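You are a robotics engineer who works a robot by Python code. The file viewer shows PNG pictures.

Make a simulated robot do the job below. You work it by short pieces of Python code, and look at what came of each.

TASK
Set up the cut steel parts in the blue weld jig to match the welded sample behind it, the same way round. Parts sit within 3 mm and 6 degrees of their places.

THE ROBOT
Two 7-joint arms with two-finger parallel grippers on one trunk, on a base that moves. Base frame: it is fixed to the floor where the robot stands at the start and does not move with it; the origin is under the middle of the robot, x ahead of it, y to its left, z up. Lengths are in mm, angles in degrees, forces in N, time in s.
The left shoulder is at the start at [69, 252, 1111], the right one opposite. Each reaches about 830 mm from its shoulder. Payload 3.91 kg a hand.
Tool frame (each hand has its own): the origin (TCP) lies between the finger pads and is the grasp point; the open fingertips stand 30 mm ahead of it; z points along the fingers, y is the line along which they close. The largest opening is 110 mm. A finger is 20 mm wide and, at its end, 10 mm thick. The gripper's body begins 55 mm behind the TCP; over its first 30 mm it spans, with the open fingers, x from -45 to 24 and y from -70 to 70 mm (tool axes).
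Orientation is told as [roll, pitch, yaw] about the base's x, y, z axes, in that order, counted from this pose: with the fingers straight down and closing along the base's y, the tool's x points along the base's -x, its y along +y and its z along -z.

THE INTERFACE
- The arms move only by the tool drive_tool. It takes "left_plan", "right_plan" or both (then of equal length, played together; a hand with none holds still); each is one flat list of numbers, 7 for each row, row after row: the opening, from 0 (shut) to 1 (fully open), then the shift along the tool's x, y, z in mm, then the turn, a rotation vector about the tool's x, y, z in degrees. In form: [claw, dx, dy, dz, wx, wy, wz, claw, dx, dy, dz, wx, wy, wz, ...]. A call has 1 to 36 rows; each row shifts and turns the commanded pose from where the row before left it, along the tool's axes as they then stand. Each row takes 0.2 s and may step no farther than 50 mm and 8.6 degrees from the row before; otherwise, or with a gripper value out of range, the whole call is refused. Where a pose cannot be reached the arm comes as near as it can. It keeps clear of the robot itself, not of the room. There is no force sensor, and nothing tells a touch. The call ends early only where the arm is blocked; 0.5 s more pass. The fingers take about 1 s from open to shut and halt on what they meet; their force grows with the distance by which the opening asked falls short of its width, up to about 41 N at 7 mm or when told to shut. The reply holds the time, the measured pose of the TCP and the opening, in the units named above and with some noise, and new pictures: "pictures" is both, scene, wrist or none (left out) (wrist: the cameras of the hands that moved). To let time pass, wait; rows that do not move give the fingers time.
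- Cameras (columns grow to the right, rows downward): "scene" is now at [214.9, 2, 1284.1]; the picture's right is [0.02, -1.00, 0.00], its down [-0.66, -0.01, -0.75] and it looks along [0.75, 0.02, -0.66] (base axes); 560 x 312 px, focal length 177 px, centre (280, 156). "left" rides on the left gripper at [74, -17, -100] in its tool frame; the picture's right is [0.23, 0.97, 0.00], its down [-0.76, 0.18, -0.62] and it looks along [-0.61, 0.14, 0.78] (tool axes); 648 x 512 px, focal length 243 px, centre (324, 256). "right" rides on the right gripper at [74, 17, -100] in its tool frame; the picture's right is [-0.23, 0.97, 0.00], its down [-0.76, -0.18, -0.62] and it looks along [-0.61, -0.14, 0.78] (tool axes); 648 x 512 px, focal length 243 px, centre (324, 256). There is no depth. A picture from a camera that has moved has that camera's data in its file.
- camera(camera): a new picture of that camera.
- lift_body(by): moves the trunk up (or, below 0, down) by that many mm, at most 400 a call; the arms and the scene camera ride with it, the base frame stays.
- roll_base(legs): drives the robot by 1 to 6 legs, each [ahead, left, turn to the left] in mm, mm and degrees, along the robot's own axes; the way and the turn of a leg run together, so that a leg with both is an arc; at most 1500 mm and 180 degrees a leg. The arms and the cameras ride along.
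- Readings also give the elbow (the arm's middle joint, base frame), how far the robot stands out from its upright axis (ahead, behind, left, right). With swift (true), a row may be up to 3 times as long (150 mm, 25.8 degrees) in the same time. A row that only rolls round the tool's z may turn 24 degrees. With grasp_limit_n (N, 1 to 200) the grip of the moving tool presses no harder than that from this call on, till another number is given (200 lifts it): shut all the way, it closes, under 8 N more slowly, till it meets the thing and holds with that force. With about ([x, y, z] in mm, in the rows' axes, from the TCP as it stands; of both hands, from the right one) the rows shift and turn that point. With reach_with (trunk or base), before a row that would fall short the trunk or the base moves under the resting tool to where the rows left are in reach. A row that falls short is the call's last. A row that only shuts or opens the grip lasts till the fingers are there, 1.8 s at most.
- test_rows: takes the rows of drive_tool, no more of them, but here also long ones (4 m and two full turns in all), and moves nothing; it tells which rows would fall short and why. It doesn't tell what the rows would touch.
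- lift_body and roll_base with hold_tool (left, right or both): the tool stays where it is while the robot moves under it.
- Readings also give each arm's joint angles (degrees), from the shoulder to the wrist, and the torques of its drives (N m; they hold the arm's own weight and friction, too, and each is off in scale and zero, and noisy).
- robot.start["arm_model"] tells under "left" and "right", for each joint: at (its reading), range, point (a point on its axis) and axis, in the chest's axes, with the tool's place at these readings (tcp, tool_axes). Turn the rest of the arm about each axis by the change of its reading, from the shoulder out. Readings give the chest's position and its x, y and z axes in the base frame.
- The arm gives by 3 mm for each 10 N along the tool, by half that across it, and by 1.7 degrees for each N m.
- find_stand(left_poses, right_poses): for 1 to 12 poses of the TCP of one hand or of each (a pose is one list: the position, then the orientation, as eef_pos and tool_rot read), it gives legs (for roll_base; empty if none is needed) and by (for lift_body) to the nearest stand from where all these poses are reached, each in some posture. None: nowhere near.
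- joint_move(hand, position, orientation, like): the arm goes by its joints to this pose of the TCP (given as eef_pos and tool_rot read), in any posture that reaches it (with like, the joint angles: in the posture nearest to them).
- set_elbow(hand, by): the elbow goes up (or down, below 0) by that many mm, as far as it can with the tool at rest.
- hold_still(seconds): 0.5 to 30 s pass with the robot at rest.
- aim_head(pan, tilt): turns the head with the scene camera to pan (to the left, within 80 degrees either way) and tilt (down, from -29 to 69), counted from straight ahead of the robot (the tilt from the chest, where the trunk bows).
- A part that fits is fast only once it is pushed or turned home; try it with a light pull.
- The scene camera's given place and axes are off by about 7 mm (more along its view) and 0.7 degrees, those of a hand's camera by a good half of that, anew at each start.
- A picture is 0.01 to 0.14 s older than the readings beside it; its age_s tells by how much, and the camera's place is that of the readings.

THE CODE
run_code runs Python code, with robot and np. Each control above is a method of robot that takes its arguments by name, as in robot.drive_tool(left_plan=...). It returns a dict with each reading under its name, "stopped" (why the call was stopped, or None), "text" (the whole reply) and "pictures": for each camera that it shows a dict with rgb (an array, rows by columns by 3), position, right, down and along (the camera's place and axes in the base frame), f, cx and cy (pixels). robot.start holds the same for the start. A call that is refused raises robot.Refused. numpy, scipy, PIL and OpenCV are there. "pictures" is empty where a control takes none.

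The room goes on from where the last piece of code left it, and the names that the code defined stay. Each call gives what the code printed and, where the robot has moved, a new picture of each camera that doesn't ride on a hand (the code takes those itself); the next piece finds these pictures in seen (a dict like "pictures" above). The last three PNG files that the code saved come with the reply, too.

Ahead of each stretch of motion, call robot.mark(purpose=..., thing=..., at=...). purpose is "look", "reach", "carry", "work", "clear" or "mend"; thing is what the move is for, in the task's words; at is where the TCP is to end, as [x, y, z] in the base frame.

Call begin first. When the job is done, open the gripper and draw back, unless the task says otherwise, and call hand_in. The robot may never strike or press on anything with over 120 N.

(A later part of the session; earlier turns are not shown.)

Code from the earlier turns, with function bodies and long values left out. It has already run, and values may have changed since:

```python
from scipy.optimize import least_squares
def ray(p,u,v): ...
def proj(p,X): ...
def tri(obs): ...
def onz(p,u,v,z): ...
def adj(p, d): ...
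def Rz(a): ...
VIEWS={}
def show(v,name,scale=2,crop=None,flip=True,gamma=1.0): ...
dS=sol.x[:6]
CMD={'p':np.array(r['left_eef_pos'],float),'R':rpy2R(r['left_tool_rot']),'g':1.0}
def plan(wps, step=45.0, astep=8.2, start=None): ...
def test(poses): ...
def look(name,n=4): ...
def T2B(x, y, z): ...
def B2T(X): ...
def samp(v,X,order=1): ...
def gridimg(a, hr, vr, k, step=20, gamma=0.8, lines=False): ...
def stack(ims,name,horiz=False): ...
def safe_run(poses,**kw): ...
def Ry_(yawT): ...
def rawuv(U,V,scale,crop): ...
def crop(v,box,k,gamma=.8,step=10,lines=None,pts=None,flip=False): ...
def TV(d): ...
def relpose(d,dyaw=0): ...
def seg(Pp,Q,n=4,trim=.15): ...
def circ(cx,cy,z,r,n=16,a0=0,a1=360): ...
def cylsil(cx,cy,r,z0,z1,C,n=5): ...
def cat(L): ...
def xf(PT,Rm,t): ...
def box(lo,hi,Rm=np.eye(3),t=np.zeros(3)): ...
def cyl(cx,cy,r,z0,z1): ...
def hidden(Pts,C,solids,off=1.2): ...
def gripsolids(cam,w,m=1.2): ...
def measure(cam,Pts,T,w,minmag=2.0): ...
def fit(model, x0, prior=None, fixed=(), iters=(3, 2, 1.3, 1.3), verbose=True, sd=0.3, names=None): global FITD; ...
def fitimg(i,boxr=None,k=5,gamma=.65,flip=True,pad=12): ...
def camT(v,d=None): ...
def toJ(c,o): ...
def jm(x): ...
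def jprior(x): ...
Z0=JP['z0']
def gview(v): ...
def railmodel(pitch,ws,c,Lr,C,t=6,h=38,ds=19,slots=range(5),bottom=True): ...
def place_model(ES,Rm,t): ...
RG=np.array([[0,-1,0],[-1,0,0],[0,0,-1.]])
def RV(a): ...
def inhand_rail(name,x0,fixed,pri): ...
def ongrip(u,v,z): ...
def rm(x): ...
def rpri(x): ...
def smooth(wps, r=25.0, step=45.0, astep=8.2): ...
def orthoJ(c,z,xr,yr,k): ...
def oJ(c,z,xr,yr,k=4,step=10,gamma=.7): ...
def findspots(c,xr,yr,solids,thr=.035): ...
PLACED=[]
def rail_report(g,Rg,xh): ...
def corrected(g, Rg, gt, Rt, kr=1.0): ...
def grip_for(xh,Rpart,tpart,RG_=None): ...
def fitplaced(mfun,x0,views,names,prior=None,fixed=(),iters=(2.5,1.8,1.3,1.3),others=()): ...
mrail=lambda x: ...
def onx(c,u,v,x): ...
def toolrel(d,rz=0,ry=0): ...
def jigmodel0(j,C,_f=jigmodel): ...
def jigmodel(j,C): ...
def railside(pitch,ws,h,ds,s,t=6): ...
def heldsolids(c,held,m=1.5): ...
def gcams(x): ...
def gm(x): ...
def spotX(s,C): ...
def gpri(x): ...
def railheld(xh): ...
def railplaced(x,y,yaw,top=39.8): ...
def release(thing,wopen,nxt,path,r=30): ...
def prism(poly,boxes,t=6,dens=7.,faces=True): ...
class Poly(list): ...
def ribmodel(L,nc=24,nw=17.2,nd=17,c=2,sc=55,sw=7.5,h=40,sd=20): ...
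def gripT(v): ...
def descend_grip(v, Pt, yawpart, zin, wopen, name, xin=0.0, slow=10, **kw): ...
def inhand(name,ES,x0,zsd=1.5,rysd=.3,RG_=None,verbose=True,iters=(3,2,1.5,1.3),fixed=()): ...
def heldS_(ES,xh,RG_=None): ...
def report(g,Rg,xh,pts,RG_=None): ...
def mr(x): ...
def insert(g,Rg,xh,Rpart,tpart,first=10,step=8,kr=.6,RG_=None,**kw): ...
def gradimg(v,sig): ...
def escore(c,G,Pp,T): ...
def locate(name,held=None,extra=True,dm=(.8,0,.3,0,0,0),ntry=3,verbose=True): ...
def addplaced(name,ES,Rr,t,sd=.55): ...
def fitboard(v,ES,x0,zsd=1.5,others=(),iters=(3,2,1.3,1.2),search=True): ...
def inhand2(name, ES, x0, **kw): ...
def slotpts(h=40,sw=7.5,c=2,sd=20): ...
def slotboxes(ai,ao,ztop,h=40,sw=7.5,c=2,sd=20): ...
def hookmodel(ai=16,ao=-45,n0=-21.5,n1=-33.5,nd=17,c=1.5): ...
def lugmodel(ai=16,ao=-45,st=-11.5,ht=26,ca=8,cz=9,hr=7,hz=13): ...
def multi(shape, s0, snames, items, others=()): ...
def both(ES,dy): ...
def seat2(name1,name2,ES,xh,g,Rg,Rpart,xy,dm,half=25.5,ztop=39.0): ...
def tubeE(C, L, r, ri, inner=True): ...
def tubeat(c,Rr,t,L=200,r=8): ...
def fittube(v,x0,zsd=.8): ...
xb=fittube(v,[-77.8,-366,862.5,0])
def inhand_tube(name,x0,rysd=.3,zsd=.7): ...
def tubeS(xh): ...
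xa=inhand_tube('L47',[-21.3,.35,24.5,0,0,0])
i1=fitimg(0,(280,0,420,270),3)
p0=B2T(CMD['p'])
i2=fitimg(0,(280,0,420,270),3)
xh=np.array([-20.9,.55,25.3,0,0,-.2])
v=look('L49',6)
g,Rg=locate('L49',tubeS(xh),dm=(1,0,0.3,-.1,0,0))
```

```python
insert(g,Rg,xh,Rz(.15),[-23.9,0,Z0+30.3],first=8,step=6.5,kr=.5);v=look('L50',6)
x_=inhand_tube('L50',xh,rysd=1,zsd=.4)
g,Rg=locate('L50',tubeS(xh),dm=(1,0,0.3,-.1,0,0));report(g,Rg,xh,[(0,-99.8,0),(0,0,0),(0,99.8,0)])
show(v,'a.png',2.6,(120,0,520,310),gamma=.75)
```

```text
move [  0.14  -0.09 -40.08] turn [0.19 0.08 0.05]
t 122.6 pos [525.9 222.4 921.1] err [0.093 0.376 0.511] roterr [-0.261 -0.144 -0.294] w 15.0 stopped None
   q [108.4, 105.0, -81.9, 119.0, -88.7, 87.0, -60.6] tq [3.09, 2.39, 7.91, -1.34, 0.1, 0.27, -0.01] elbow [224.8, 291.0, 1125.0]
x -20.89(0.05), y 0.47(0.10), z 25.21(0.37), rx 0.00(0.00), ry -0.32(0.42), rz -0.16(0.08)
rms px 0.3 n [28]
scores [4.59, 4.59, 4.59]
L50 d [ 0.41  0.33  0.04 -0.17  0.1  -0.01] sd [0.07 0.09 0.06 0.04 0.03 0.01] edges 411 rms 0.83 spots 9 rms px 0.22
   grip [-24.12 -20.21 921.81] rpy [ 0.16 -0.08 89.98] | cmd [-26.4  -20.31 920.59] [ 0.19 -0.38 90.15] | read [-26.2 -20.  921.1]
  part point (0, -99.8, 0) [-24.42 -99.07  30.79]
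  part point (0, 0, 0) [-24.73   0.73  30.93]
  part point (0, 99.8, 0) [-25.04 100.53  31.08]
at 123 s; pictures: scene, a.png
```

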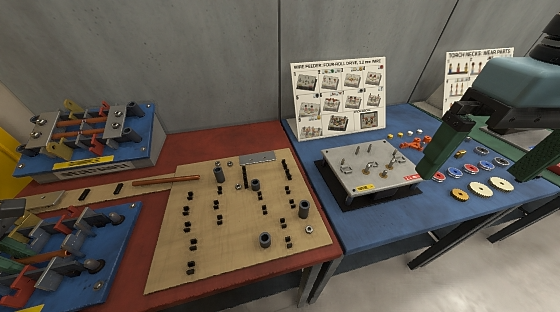

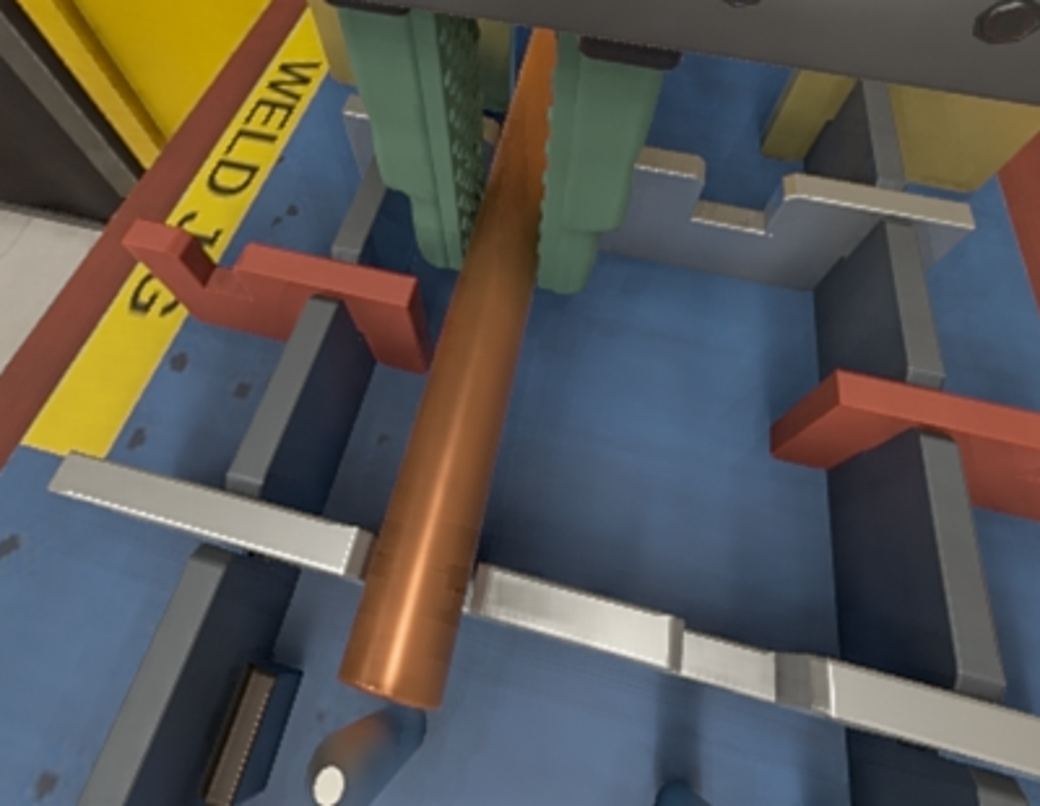

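```python
def addsolid(name,S): PLACED[:]=[p for p in PLACED if p['name']!=name]+[dict(name=name,E=None,S=S)]
def tubesol(x,y): return [box((-8,-100,-3.3),(8,100,3.3),RV([0,a,0]),[x,y,Z0+31]) for a in (0,45,90,135)]
addsolid('tubeN',tubesol(-24.5,.6))
p0=B2T(CMD['p'])
release('first copper tube',24,'second copper tube',[(T2B(p0[0],p0[1],982),None,24,30),(T2B(165,-250,975),Ry_(84.5),30),(T2B(171,-255.5,915),Ry_(84.4),30,18)])
v=look('L51',6);g,Rg=gripT(v);print(g-B2T(v['cp']))
xb=fittube(v,[174.4,-234,862,-5.8]);fitimg(0,(150,0,500,300),3).save('a.png')
```

```text
t 126.1 pos [763.3  24.5 916. ] err [ 0.387 -2.433  1.   ] roterr [-0.091 -0.108 -0.044] w 30.0 stopped None
   q [111.4, 52.3, -79.3, 85.0, -95.0, 94.1, -48.3] tq [17.28, 2.25, 8.59, 0.6, 0.01, 0.16, -0.01] elbow [501.5, 186.3, 1084.6]
[ 0.057 -1.069  2.884]
x 173.74(0.07), y -234.99(0.05), z 862.89(0.50), yaw -6.08(0.04)
rms px 0.21 n [47]
at 126 s; pictures: scene, a.png
```

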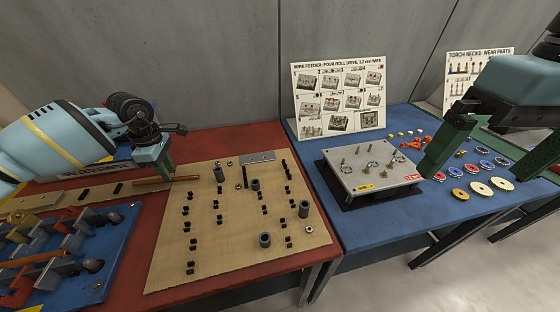

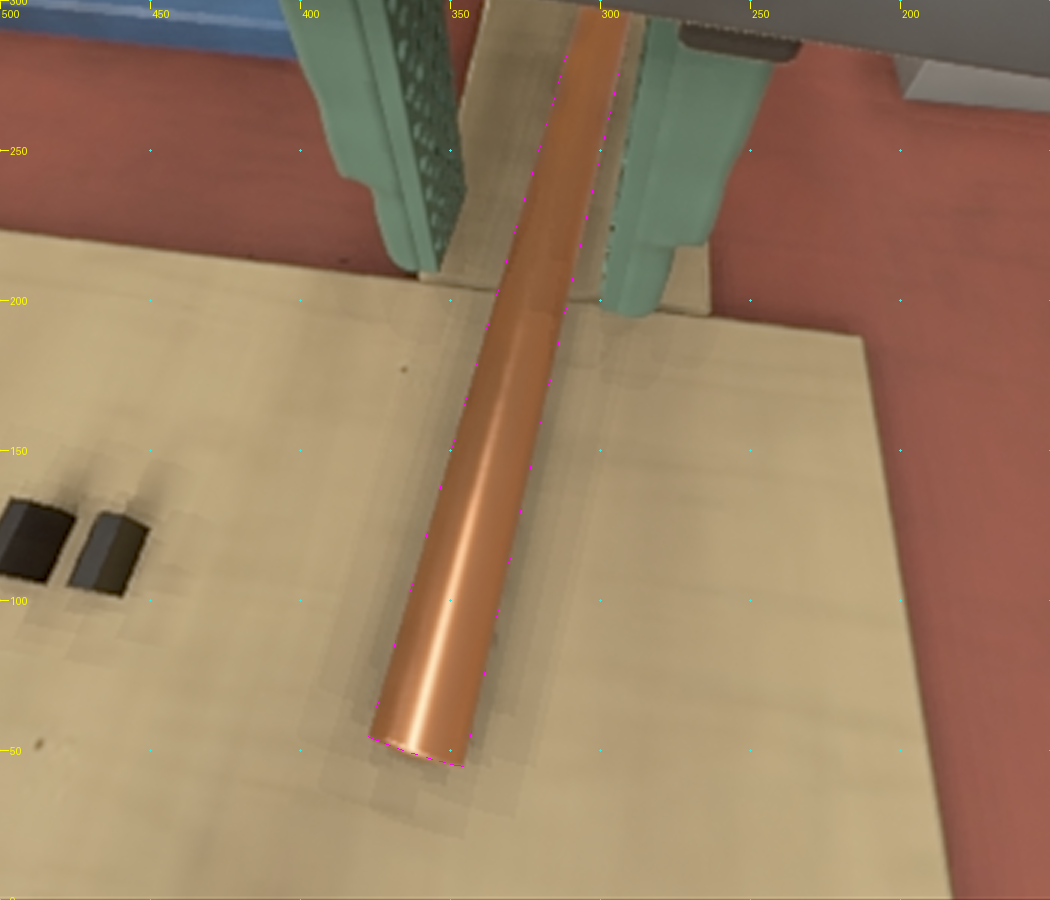

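```python
v=descend_grip(VIEWS['L51'],xb[:3],90+xb[3],24.8,26,'L52',xin=-21.3,slow=9)
assert 13<v['w']<17
xa=inhand_tube('L52',[-21.3,.35,25,0,0,0])
p0=B2T(CMD['p'])
robot.mark(purpose='carry',thing='second copper tube',at=list(map(float,T2B(24,-21,Z0+55.5))))
safe_run(smooth([(T2B(p0[0],p0[1],982),None,0,28),(T2B(25,-27,982),Ry_(90.2),0),(T2B(21.2,-21,964),Ry_(90.2),0,8)],r=30));v=look('L53',6)
xh=inhand_tube('L53',xa,rysd=1,zsd=.4)
g,Rg=locate('L53',tubeS(xh),dm=(1,0,0.3,-.1,0,0));report(g,Rg,xh,[(0,-99.8,0),(0,0,0),(0,99.8,0)])
fitimg(0,(160,0,560,300),3).save('a.png')
```

```text
part in grip [-21.81  -0.56  54.97] move [  0.97   0.38 -30.17] dyaw -0.56
t 127.7 pos [764.4  25.2 886.9] err [ 0.603 -2.279  2.066] roterr [-0.1   -0.008  0.12 ] w 15.3 stopped None
   q [108.5, 52.1, -80.1, 84.3, -96.5, 90.9, -49.1] tq [16.96, 1.21, 8.1, -0.2, 0.06, 0.13, -0.15] elbow [502.7, 186.5, 1071.8]
x -21.59(0.05), y 0.41(0.11), z 24.37(0.47), rx 0.00(0.00), ry 0.02(0.26), rz -0.11(0.07)
rms px 0.23 n [29]
t 130.5 pos [572.1 229.3 964.2] err [-0.629 -0.76   0.2  ] roterr [-0.338 -0.369 -0.243] w 15.3 stopped None
   q [109.3, 97.3, -74.3, 109.6, -86.6, 95.0, -61.8] tq [5.04, 2.48, 9.1, -1.28, -0.1, 0.11, -0.04] elbow [272.4, 296.6, 1123.6]
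x -21.59(0.04), y 0.28(0.10), z 24.06(0.37), rx 0.00(0.00), ry 0.01(0.42), rz -0.13(0.09)
rms px 0.31 n [28]
scores [4.75, 4.75, 4.75]
L53 d [ 0.45  0.41  1.41 -0.14  0.1   0.11] sd [0.12 0.12 0.08 0.04 0.04 0.01] edges 561 rms 0.8 spots 9 rms px 0.15
   grip [ 22.74 -21.07 964.52] rpy [-0.18  0.43 90.19] | cmd [ 21.2 -21.  964. ] [ 0.   0.  90.2] | read [ 20.4 -21.6 964.2]
  part point (0, -99.8, 0) [ 23.03 -99.46  75.45]
  part point (0, 0, 0) [22.47  0.34 74.69]
  part point (0, 99.8, 0) [ 21.91 100.13  73.94]
at 130 s; pictures: scene, a.png
```

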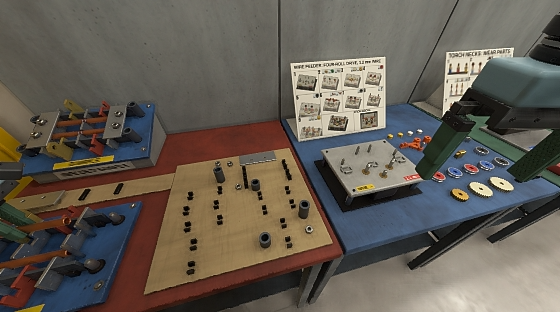

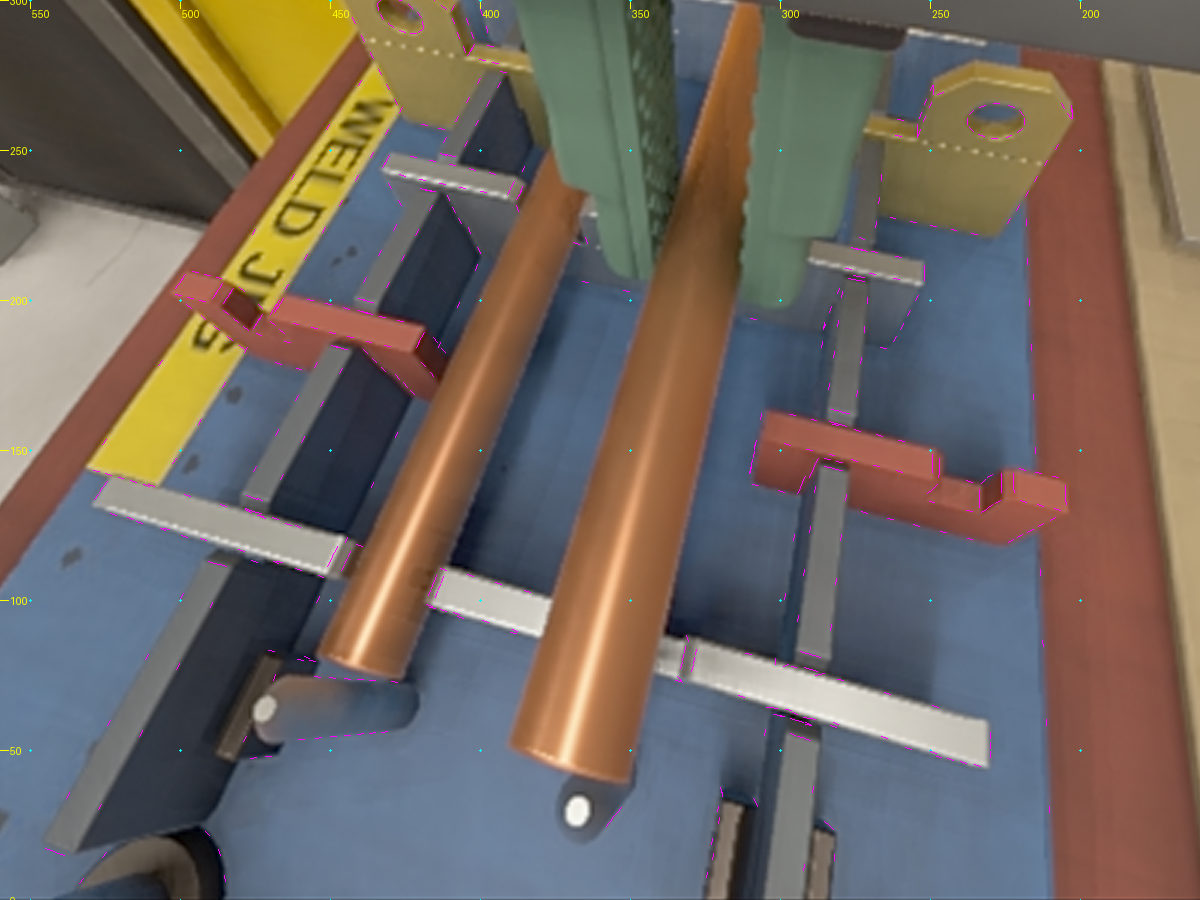

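```python
xh=np.array([-21.6,.35,24.3,0,0,-.12])
insert(g,Rg,xh,Rz(.15),[24.0,-0.1,Z0+50],first=5,step=7,kr=.5);v=look('L54',4)
g,Rg=locate('L54',tubeS(xh),dm=(.5,0,0.5,-.1,0,0));report(g,Rg,xh,[(0,-99.8,0),(0,99.8,0)])
t=g+Rg@xh[:3];assert abs(t[0]-24)<2 and abs(t[1])<1.3 and abs(t[2]-Z0-50)<2.5
insert(g,Rg,xh,Rz(.15),[24.0,-0.1,Z0+30.3],first=4,step=6,kr=.4);v=look('L55',4)
g,Rg=locate('L55',tubeS(xh),dm=(.5,0,0.3,-.1,0,0));report(g,Rg,xh,[(0,-99.8,0),(0,0,0),(0,99.8,0)])
show(v,'a.png',2.4,(120,0,520,310),gamma=.75)
stack([oJ(camT(VIEWS[n]),867,(140,235),(30,200),4.5) for n in ('L2','L30')]+[oJ(VIEWS['L13']['cj'],867,(140,235),(30,200),4.5)],'b.png')
```

```text
move [  1.61  -0.54 -24.54] turn [ 0.21  0.09 -0.08]
t 131.5 pos [574.7 230.9 939.9] err [0.286 1.072 0.437] roterr [-0.432 -0.48  -0.064] w 15.3 stopped None
   q [106.9, 97.2, -76.4, 109.7, -87.9, 90.7, -61.8] tq [5.52, 4.13, 8.44, -1.04, -0.1, 0.1, -0.07] elbow [271.4, 295.3, 1120.0]
scores [4.61, 4.61, 4.61]
L54 d [-0.37 -1.21 -0.17 -0.18  0.13 -0.02] sd [0.1  0.1  0.07 0.04 0.03 0.02] edges 440 rms 0.86 spots 8 rms px 0.24
   grip [ 24.72 -21.75 940.  ] rpy [-0.17  0.38 90.24] | cmd [ 22.81 -21.54 939.46] [ 0.09 -0.21 90.12] | read [ 23.3 -20.5 939.9]
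  part point (0, -99.8, 0) [  24.99 -100.11   50.61]
  part point (0, 99.8, 0) [23.72 99.49 49.29]
move [ -0.36   0.14 -19.71] turn [ 0.15  0.07 -0.09]
t 132.6 pos [576.1 228.5 919.5] err [ 2.062 -1.405 -0.252] roterr [-0.132 -0.188  0.021] w 15.3 stopped None
   q [104.9, 96.9, -77.9, 109.7, -89.2, 87.9, -61.6] tq [4.9, 3.78, 8.5, -0.96, -0.15, 0.05, 0.02] elbow [276.4, 295.5, 1119.7]
scores [4.54, 4.54, 4.05]
L55 d [ 0.71  0.61  1.19 -0.09  0.16 -0.02] sd [0.08 0.09 0.06 0.04 0.03 0.01] edges 416 rms 0.84 spots 4 rms px 0.27
   grip [ 24.8  -21.82 920.64] rpy [ 0.11 -0.17 90.23] | cmd [ 22.46 -21.39 919.75] [ 0.16 -0.36 90.03] | read [ 24.2 -23.2 919.5]
  part point (0, -99.8, 0) [ 24.92 -99.95  30.51]
  part point (0, 0, 0) [24.32 -0.15 30.8 ]
  part point (0, 99.8, 0) [23.71 99.64 31.1 ]
at 133 s; pictures: scene, a.png, b.png
```

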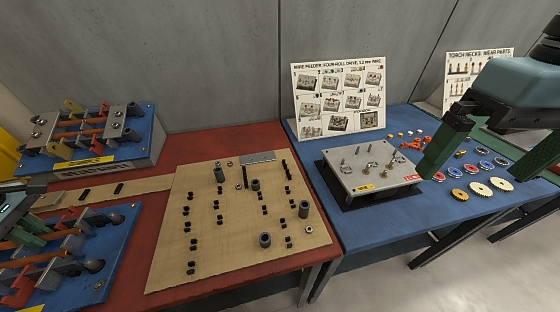

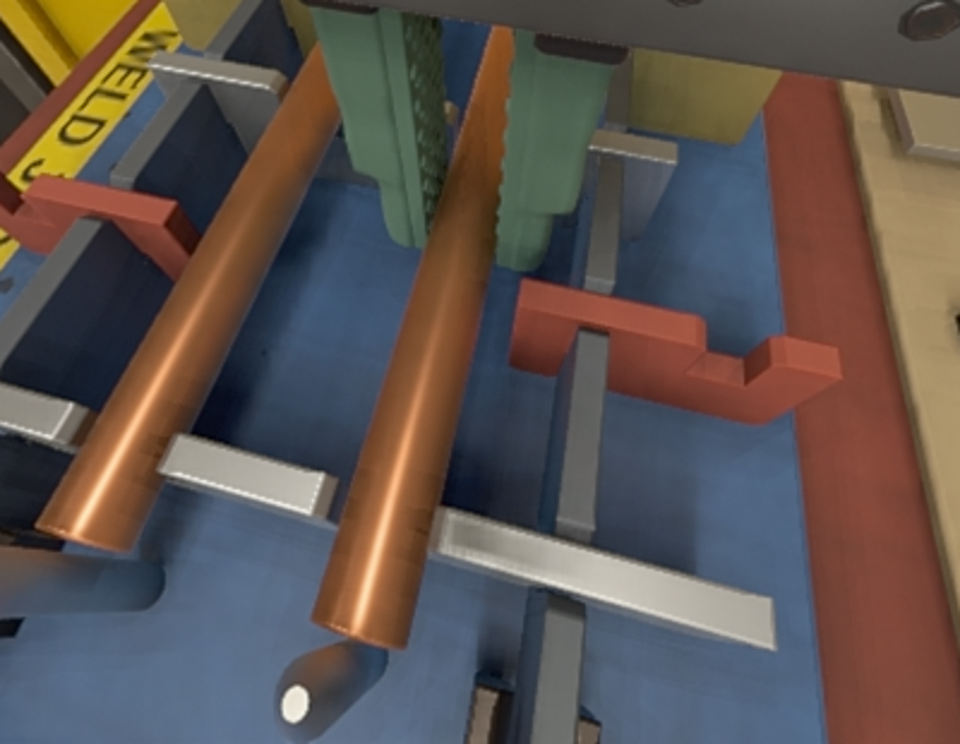

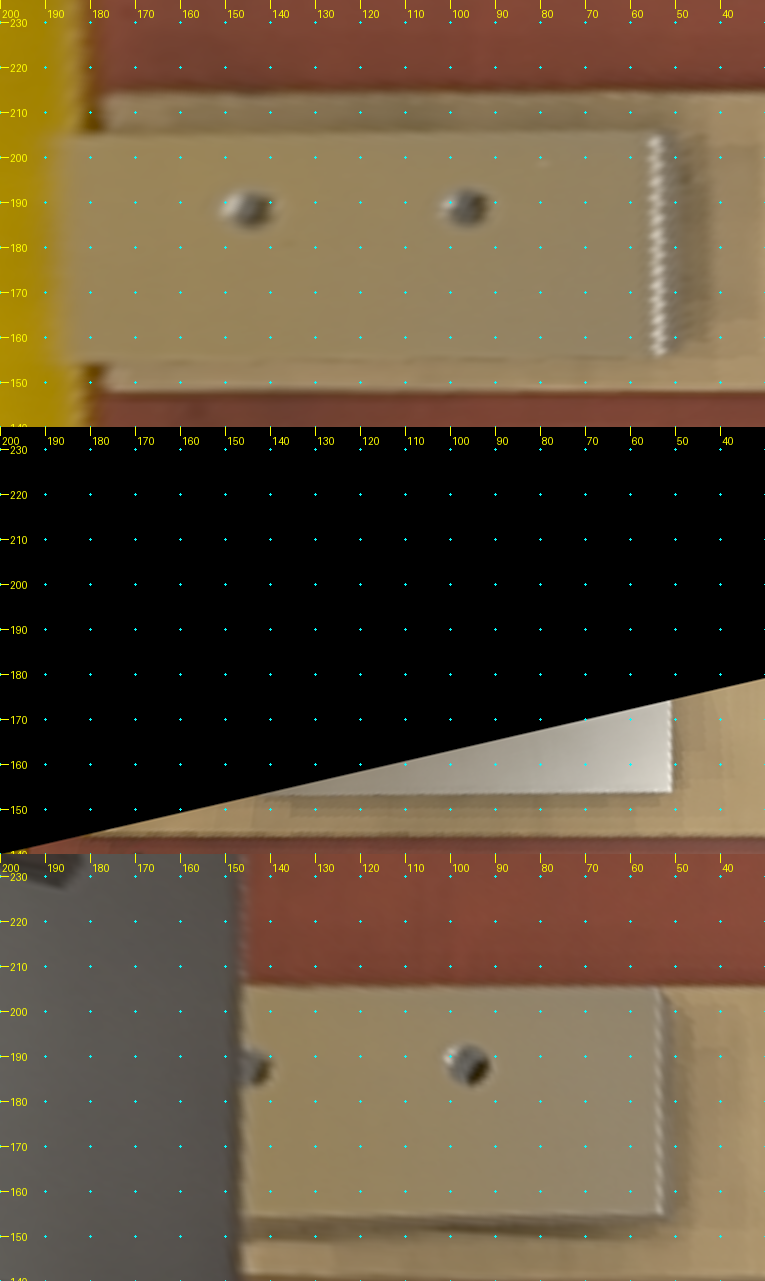

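```python
addsolid('tubeF',tubesol(24.3,-.1))
c7=VIEWS['L7']['cj'];c3=VIEWS['L3']['cj']
print('post foot',onz(c7,*rawuv(300,410,3.5,(120,0,520,310)),0),onz(VIEWS['L10']['cj'],*rawuv(336,362,3.5,(120,0,520,310)),0))
print('panel low corner',tri([(c7,*rawuv(291,290,3.5,(120,0,520,310))),(VIEWS['L10']['cj'],*rawuv(338,240,3.5,(120,0,520,310)))]))
test(plan([(T2B(24,-21,985),None,24),(T2B(178,119,975),Ry_(90),66),(T2B(178,119,884),Ry_(90),66)],step=100,astep=20))
# sample pose from its bolts, label and nuts
c2=camT(VIEWS['L2']);c1_=camT(VIEWS['L1'])
r2=lambda U,V:rawuv(U,V,4,(70,0,480,320))
pts3=np.array([[-102.8,-80.2,0],[-123.3,-80.2,0],[-123.3,80.4,0],[-102.8,80.4,0],[-95,-165,3.5],[95,-165,3.5]])
pts2=np.array([r2(509,821),r2(440,880),r2(237,489),r2(288,457),r2(786,1178),r2(1345,535)])
def sp_(x): return (proj(c2,pts3@RV(x[3:]).T+x[:3])-pts2).ravel()
ss=least_squares(sp_,[370,0,960,0,-22,0]);print(ss.x,np.round(ss.fun,1));Rs,ts=RV(ss.x[3:]),ss.x[:3]
def SL(P_): return proj(c2,np.array(P_,float)@Rs.T+ts)
def loc(U,V,z):
    o,d=ray(c2,*r2(U,V));o=Rs.T@(o-ts);d=Rs.T@d;return np.round(o+d*(z-o[2])/d[2],1)
for z in (44,45,46): print('plates',z,[loc(U,V,z).tolist()[:2] for U,V in [(578,591),(720,753),(963,310),(297,259),(343,318),(590,118),(652,152)]])
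for z in (53,55): print('nuts',z,[loc(U,V,z).tolist()[:2] for U,V in [(808,540),(954,417),(405,203),(514,150)]])
for z in (33,53,58,63): print('bush',z,[loc(U,V,z).tolist()[:2] for U,V in [(843,786),(322,243),(543,128)]])
print('hook tips',loc(400,603,40),loc(955,226,40),'lug tops',loc(325,322,67),loc(742,96,67))
```

```text
post foot [-627.776  269.02     0.   ] [-629.009  270.195    0.   ]
panel low corner (array([-526.661,  286.516,  310.748]), [array([-0.2, -0.1]), array([0.2, 0.1])])
every row is in reach
[370.369   1.265 959.186   0.347 -22.282   0.187] [-0.9 -0.1  0.7 -1.   0.5  0.  -0.4  0.2  0.2  0.8 -0.3 -0.1]
plates 44 [[-65.6, -71.1], [-65.0, -121.0], [66.3, -72.8], [-65.2, 124.9], [-66.3, 74.9], [65.9, 116.9], [65.0, 71.9]]
plates 45 [[-65.8, -71.8], [-65.2, -121.5], [65.4, -73.5], [-65.4, 123.1], [-66.5, 73.4], [65.0, 115.2], [64.1, 70.5]]
plates 46 [[-66.0, -72.5], [-65.4, -122.0], [64.5, -74.2], [-65.6, 121.3], [-66.7, 71.9], [64.1, 113.4], [63.2, 69.0]]
nuts 53 [[-22.5, -103.0], [26.5, -102.1], [-23.1, 109.1], [24.4, 106.7]]
nuts 55 [[-23.4, -104.1], [25.0, -103.2], [-24.0, 105.5], [23.0, 103.2]]
bush 33 [[-48.7, -136.8], [-51.1, 146.5], [57.5, 147.2]]
bush 53 [[-54.4, -143.9], [-56.5, 111.0], [41.3, 111.6]]
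bush 58 [[-55.8, -145.7], [-57.8, 102.1], [37.2, 102.7]]
bush 63 [[-57.2, -147.5], [-59.2, 93.2], [33.2, 93.8]]
hook tips [-99.2 -39.9  40. ] [100.3 -42.6  40. ] lug tops [-75.8  43.2  67. ] [88.2 41.2 67. ]
at 133 s; pictures: scene
```

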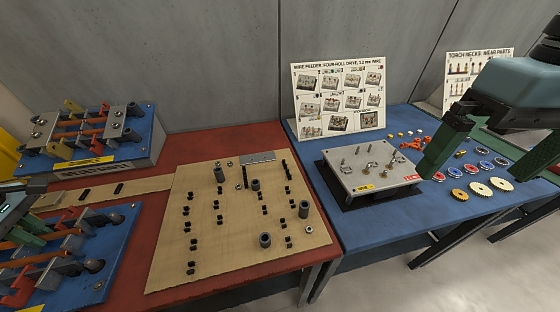

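```python
p0=B2T(CMD['p'])
release('second copper tube',24,'first cover plate',[(T2B(p0[0],p0[1],985),None,26,30),(T2B(172,112,980),Ry_(90),64),(T2B(178.5,118,920),Ry_(90),66,18)])
v=look('L56',6);g,Rg=gripT(v);print(g-B2T(v['cp']))
show(v,'a.png',3,(120,0,520,310),gamma=.75);oJ(camT(v),868,(140,220),(30,200),7,5).save('b.png')
```

```text
t 135.8 pos [703.5 394.9 919.7] err [ 1.564 -0.598 -0.3  ] roterr [-0.375 -0.17  -0.344] w 66.4 stopped None
   q [111.0, 66.7, -74.9, 37.8, -97.8, 92.6, -104.3] tq [13.06, 2.51, 5.5, 0.75, -0.07, 0.18, 0.09] elbow [435.4, 238.8, 1098.3]
[ 1.151 -1.605 -0.426]
at 136 s; pictures: scene, a.png, b.png
```

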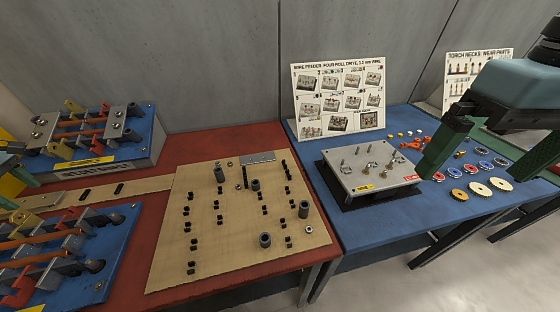

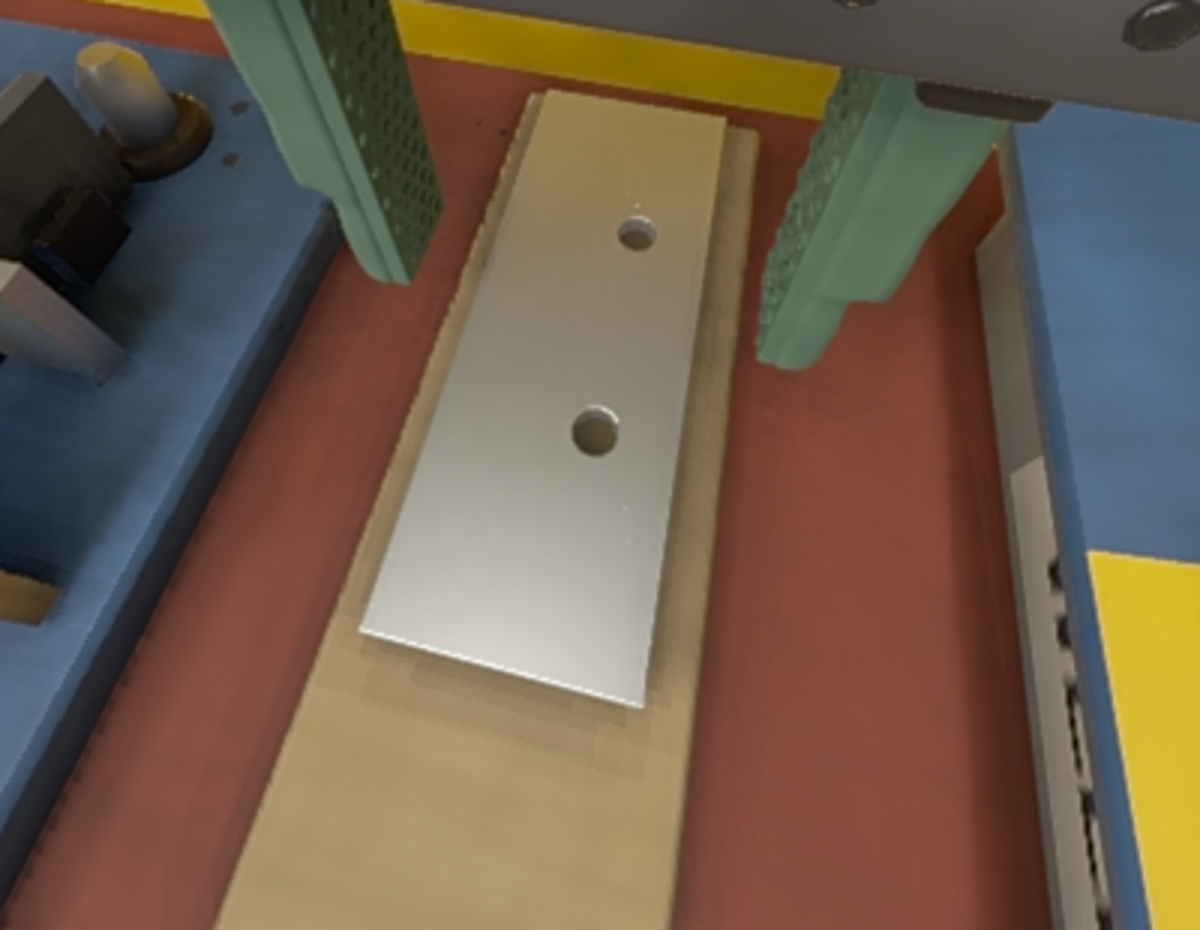

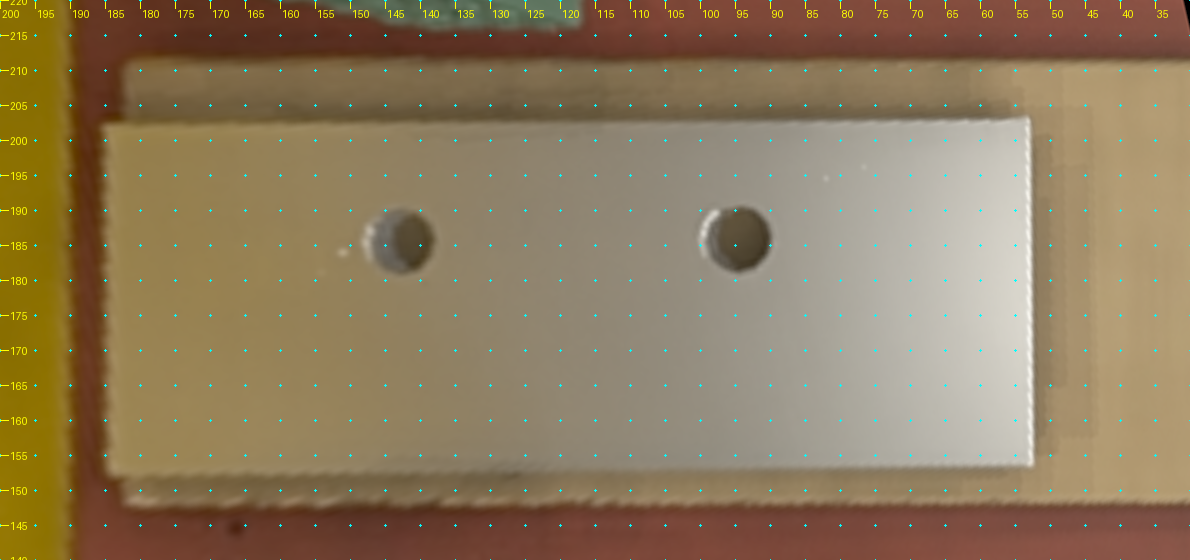

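```python
def platemodel(L=132,W=50,hx=8,hr=4.75,t=5):
    E=[seg((s*W/2,-L/2,0),(s*W/2,L/2,0),16,.03) for s in (-1,1)]+[seg((-W/2,s*L/2,0),(W/2,s*L/2,0),10,.05) for s in (-1,1)]+[circ(hx,s*24,0,hr,20) for s in (-1,1)]
    return cat(E),[box((-W/2+.3,-L/2+.3,-t),(W/2-.3,L/2-.3,-.3))]
c=camT(VIEWS['L56']);gs=gripsolids(c,66.4,.6)
def m(x):
    E,S=place_model(platemodel(*x[4:8]),Rz(x[3]),x[:3]);return [(c,E,S+gs)]
xb=fit(m,[177.8,119,868,.3,132,50,8,4.8],lambda x:np.array([(x[5]-50)/.3]),names='x y z yaw L W hx hr'.split(),iters=(3,2,1.5,1.2))
fitimg(0,None,4).save('a.png');print(gripT(VIEWS['L56'])[0])
c=VIEWS['L13']['cj'];gridimg(samp(c,np.stack(np.broadcast_arrays(154.3,(150-(np.arange(880)+.5)/8)[None,:],(876-(np.arange(220)+.5)/8)[:,None]),-1)),(150,40),(876,876-27.5),8,5,.6).save('b.png')
```

```text
x 177.68(0.05), y 118.37(0.14), z 868.35(0.30), yaw 0.46(0.05), L 131.71(0.27), W 49.63(0.12), hx 7.94(0.06), hr 4.58(0.03)
rms px 0.2 n [92]
[179.651 116.395 919.574]
at 136 s; pictures: a.png, b.png
```

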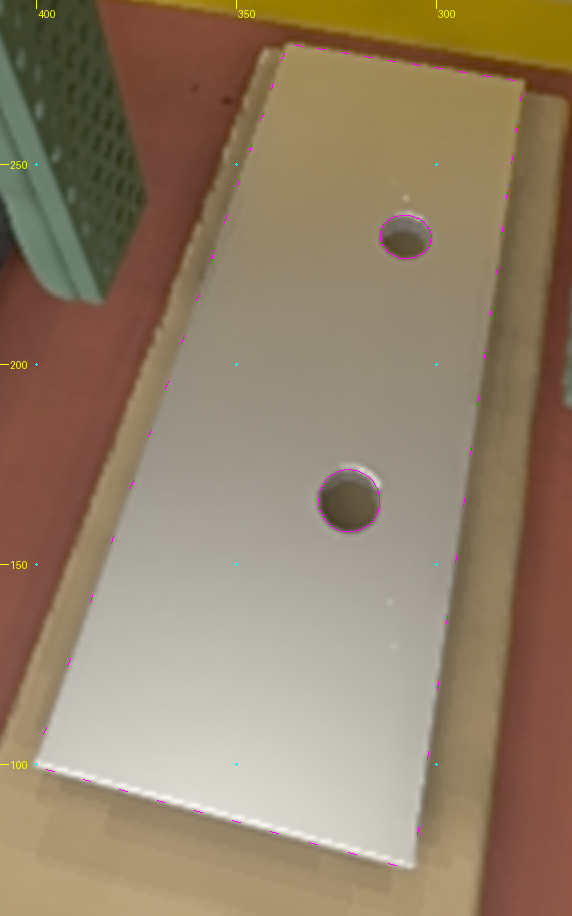

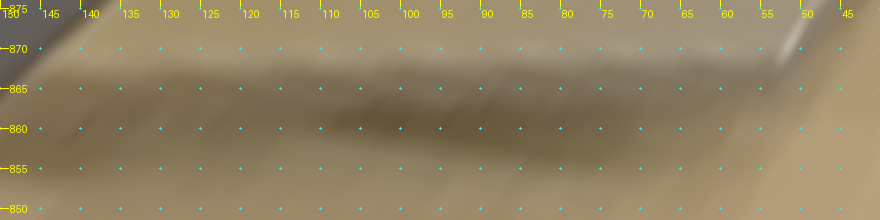

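```python
PLATE=platemodel(131.9,49.8,8,4.65)
v=descend_grip(VIEWS['L56'],[xb[0],xb[1],868.1],90+xb[3],21.3,62,'L57',slow=9)
print(v['w']);assert 47<v['w']<51
xa=inhand2('L57',PLATE,[0,.35,21.3,0,0,0],rysd=.5);i1=fitimg(0,(250,60,420,290),3.5)
p0=B2T(CMD['p'])
robot.mark(purpose='carry',thing='first cover plate',at=list(map(float,T2B(0,97,Z0+66))))
safe_run(smooth([(T2B(p0[0],p0[1],982),None,0,28),(T2B(0,97,980),Ry_(178),0),(T2B(-4.8,96,Z0+61+9+5+21),Ry_(180),0,8)],r=30));v=look('L58',6)
xh=inhand('L58',PLATE,xa,rysd=.8);i2=fitimg(0,(250,60,420,290),3.5)
g,Rg=locate('L58',heldS_(PLATE,xh),dm=(1.8,1.3,0.5,0,-.2,0));report(g,Rg,xh,[(8,-24,-5),(8,24,-5)])
stack([i1,i2],'b.png',True);fitimg(0,(60,0,600,310),2.6).save('a.png')
```

```text
part in grip [-2.29  1.88 51.46] move [ -1.58   2.11 -30.18] dyaw 0.52
t 138.0 pos [701.4 396.3 889.7] err [ 1.407 -0.979 -0.125] roterr [-0.393 -0.076 -0.165] w 49.4 stopped None
   q [106.9, 66.4, -74.7, 36.9, -96.0, 89.1, -104.5] tq [12.75, 3.44, 5.01, -0.11, 0.01, 0.25, -0.01] elbow [436.4, 238.7, 1089.9]
49.4
x 0.55(0.03), y 0.29(0.03), z 22.72(0.09), rx -0.14(0.29), ry -0.85(0.16), rz -0.00(0.05)
rms px 0.24 n [75]
t 141.7 pos [526.9 340.1 961.9] err [ 1.143 -0.226  0.295] roterr [-0.259 -0.251 -0.145] w 49.4 stopped None
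   q [113.4, 105.6, -80.1, 97.0, -87.7, 94.4, 6.9] tq [3.31, 1.08, 9.94, -0.61, -0.08, 0.26, 0.03] elbow [221.8, 293.5, 1126.3]
x 0.29(0.03), y 0.41(0.03), z 22.73(0.09), rx -0.24(0.28), ry -0.69(0.15), rz -0.08(0.05)
rms px 0.2 n [76]
scores [5.88, 5.87, 5.84]
L58 d [ 1.72  0.67 -0.35 -0.17 -0.16 -0.03] sd [0.12 0.1  0.09 0.03 0.04 0.01] edges 509 rms 0.72 spots 0 rms px None
   grip [ -1.71  97.86 962.48] rpy [  0.41   0.24 179.98] | cmd [ -4.8  96.  961.6] [  0.   0. 180.] | read [ -3.7  95.6 961.9]
  part point (8, -24, -5) [ 22.63 105.25  68.87]
  part point (8, 24, -5) [-25.37 105.21  69.24]
at 142 s; pictures: scene, b.png, a.png
```

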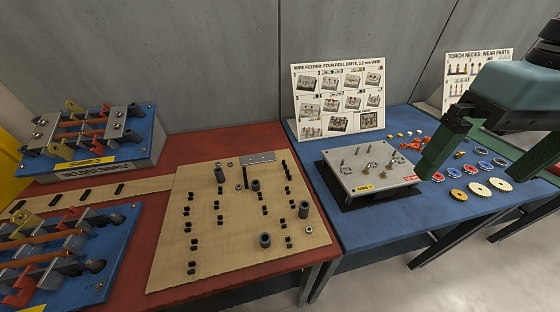

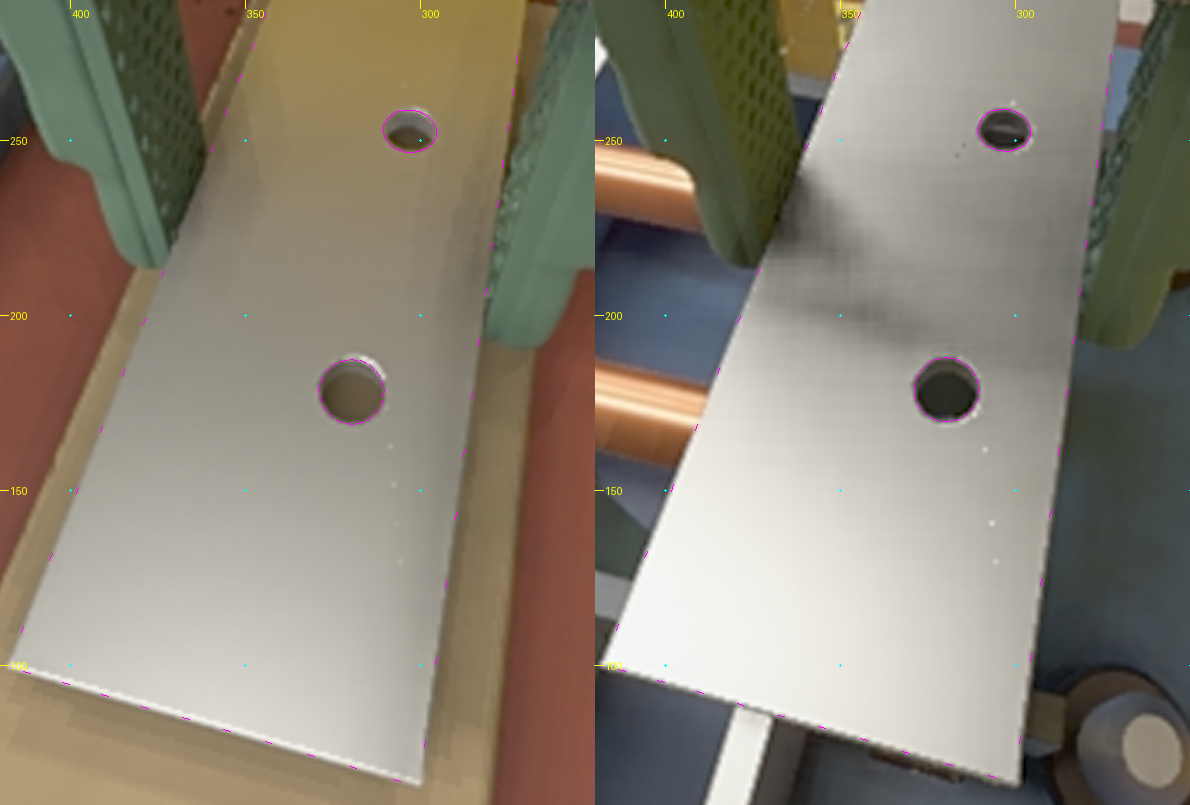

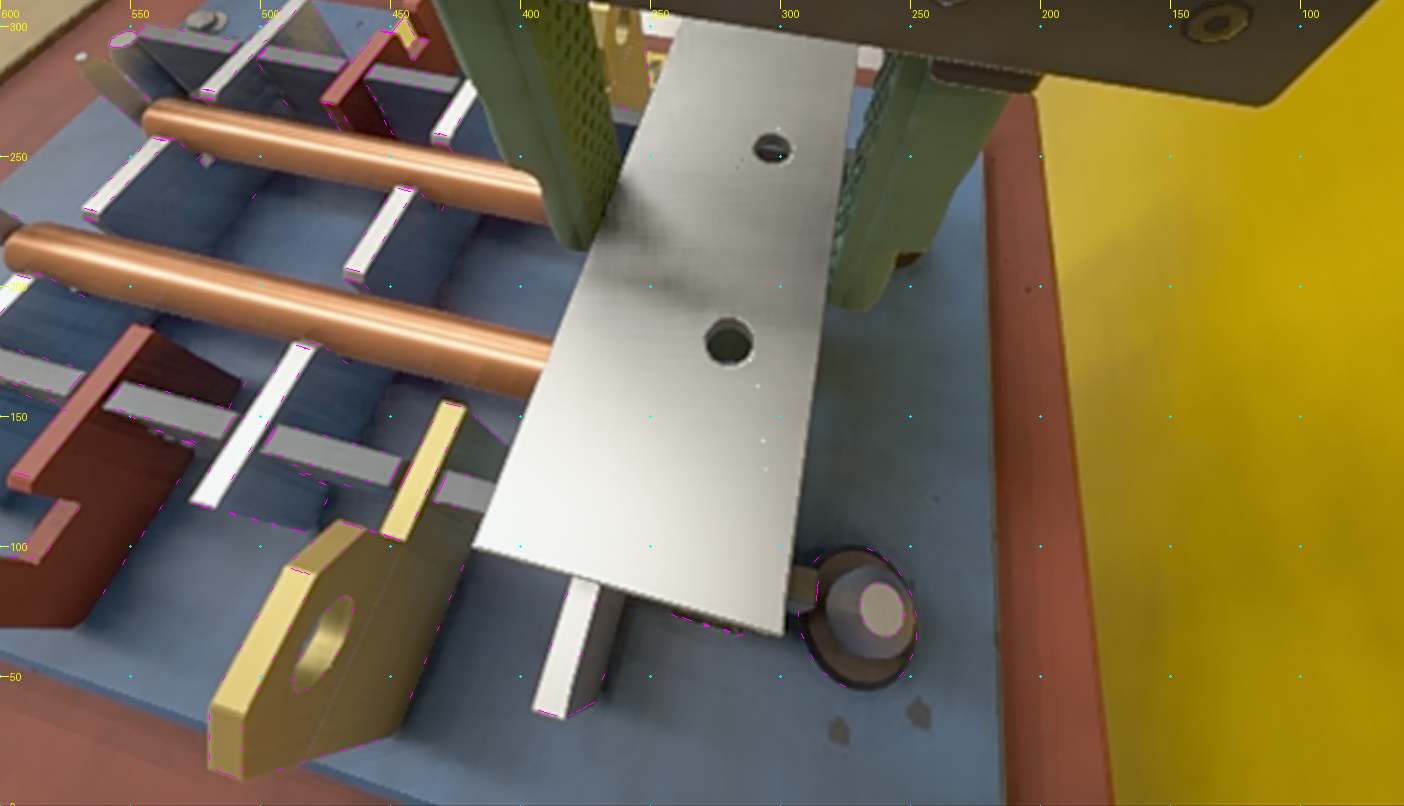

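```python
xh=np.array([0.35,.37,22.6,-.1,-.45,-.05])
def seat_plate(n1,n2,xh,g,Rg,yc,hx):
    dm=(1.6,1.0,0.3,0,-.2,0);ES=PLATE;pts=[(hx,-24,-5),(hx,24,-5)]
    insert(g,Rg,xh,Rz(90),[-.3,yc,Z0+62.3+5],first=2,step=4,kr=.5);look(n1,4)
    g,Rg=locate(n1,heldS_(ES,xh),dm=dm);report(g,Rg,xh,pts)
    t=g+Rg@xh[:3]
    if np.hypot(t[0],t[1]-yc)>2.0: print('too far off, stop');return g,Rg
    insert(g,Rg,xh,Rz(90),[0,yc,Z0+44.2],first=2.5,step=5,kr=.4);look(n2,4)
    g,Rg=locate(n2,heldS_(ES,xh),dm=dm);report(g,Rg,xh,pts);inhand(n2,ES,xh,rysd=1);return g,Rg
g,Rg=seat_plate('L59','L60',xh,g,Rg,97,8)
show(VIEWS['L60'],'a.png',2.6,(120,0,520,310),gamma=.75)
```

```text
move [ 0.92 -0.42 -6.97] turn [ 0.25 -0.1  -0.02]
t 142.5 pos [527.2 341.3 954.1] err [ 0.458  1.223 -0.531] roterr [-0.528 -0.194 -0.231] w 49.4 stopped None
   q [112.8, 105.5, -80.9, 96.9, -87.8, 93.1, 6.8] tq [3.22, 2.01, 9.03, -0.54, -0.04, 0.08, -0.02] elbow [223.3, 291.7, 1126.7]
scores [5.91, 5.91, 5.9]
L59 d [ 1.96  0.98  1.25 -0.18 -0.21 -0.08] sd [0.12 0.1  0.08 0.03 0.04 0.01] edges 495 rms 0.7 spots 0 rms px None
   grip [ -0.31  98.16 955.47] rpy [  0.44   0.33 179.95] | cmd [ -3.88  95.58 954.63] [ -0.25   0.1  179.98] | read [ -3.2  96.7 954.1]
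  part point (8, -24, -5) [ 24.16 105.57  62.15]
  part point (8, 24, -5) [-23.84 105.57  62.25]
move [ -0.19  -0.7  -23.07] turn [ 0.22 -0.05  0.  ]
t 144.1 pos [529.  339.8 932.1] err [2.316 0.448 0.54 ] roterr [-0.303 -0.409 -0.231] w 49.4 stopped None
   q [111.0, 105.7, -83.5, 97.7, -88.2, 88.5, 7.3] tq [2.36, 2.04, 9.15, -0.98, -0.15, 0.18, 0.02] elbow [221.2, 293.2, 1128.3]
scores [6.0, 5.98, 5.88]
L60 d [ 1.71  1.26  1.13 -0.11 -0.    0.08] sd [0.11 0.08 0.07 0.03 0.04 0.01] edges 385 rms 0.8 spots 0 rms px None
   grip [ -0.12  96.68 932.96] rpy [ -0.     0.28 179.88] | cmd [ -4.07  94.87 931.56] [ -0.47   0.15 179.98] | read [ -1.7  94.9 932.1]
  part point (8, -24, -5) [ 24.34 104.27  39.68]
  part point (8, 24, -5) [-23.66 104.33  39.82]
x 0.29(0.03), y 0.33(0.03), z 22.65(0.10), rx -0.33(0.29), ry -0.84(0.19), rz 0.02(0.05)
rms px 0.25 n [64]
at 144 s; pictures: scene, a.png
```

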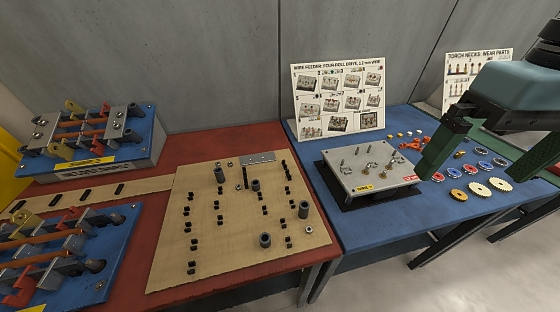

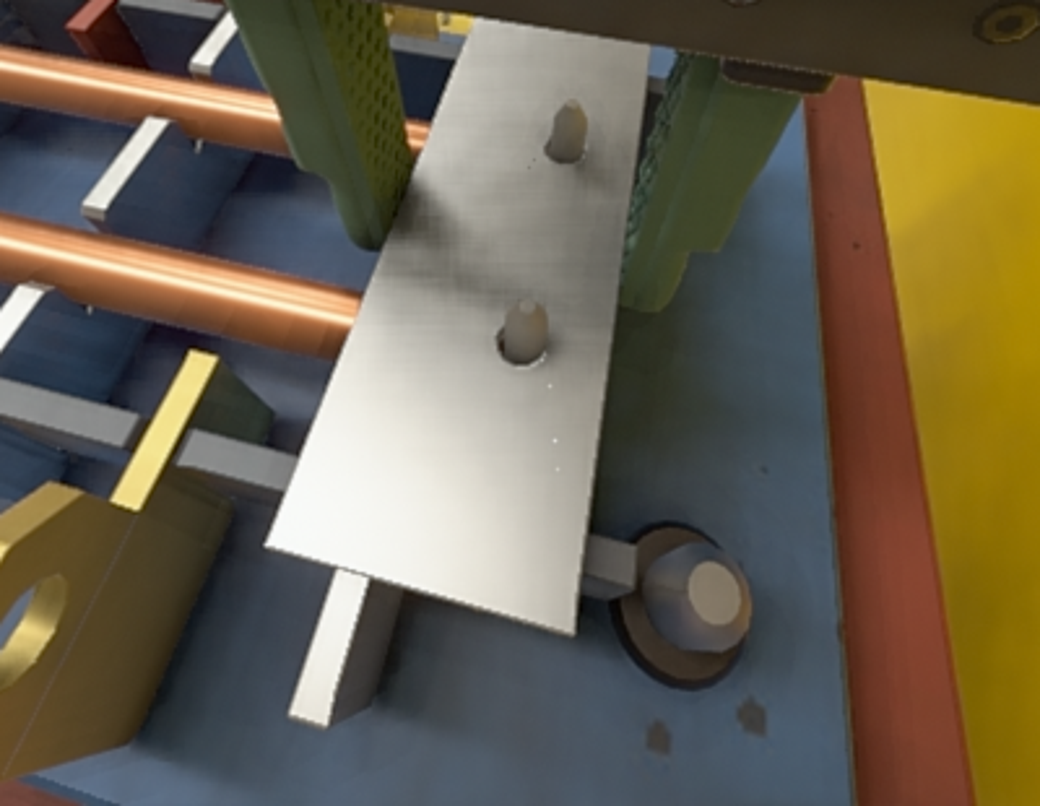

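```python
addplaced('plateL',PLATE,Rz(90),[.3,96.6,Z0+44.8],sd=.6)
A,B=adj(VIEWS['S0'],dS),adj(VIEWS['S1'],dS)
for nm,a,b in [('sign low left',(1113,366),(897,421)),('sign top left',(1114,158),(872,187))]: print(nm,B2T(tri([(A,a[0]/3,a[1]/3),(B,b[0]/3,b[1]/3)])[0]))
stack([oJ(camT(VIEWS[n]),868,(170,250),(-620,-440),5) for n in ('L1','L42','L32')],'a.png')
test(plan([(T2B(0,97,985),None,62),(T2B(209,-532,975),Ry_(90),66),(T2B(209,-532,886),Ry_(90),66)],step=100,astep=20))
```

```text
sign low left [ 277.496 -719.118  853.498]
sign top left [ 434.45  -721.139 1112.713]
every row is in reach
at 144 s; pictures: scene, a.png
```

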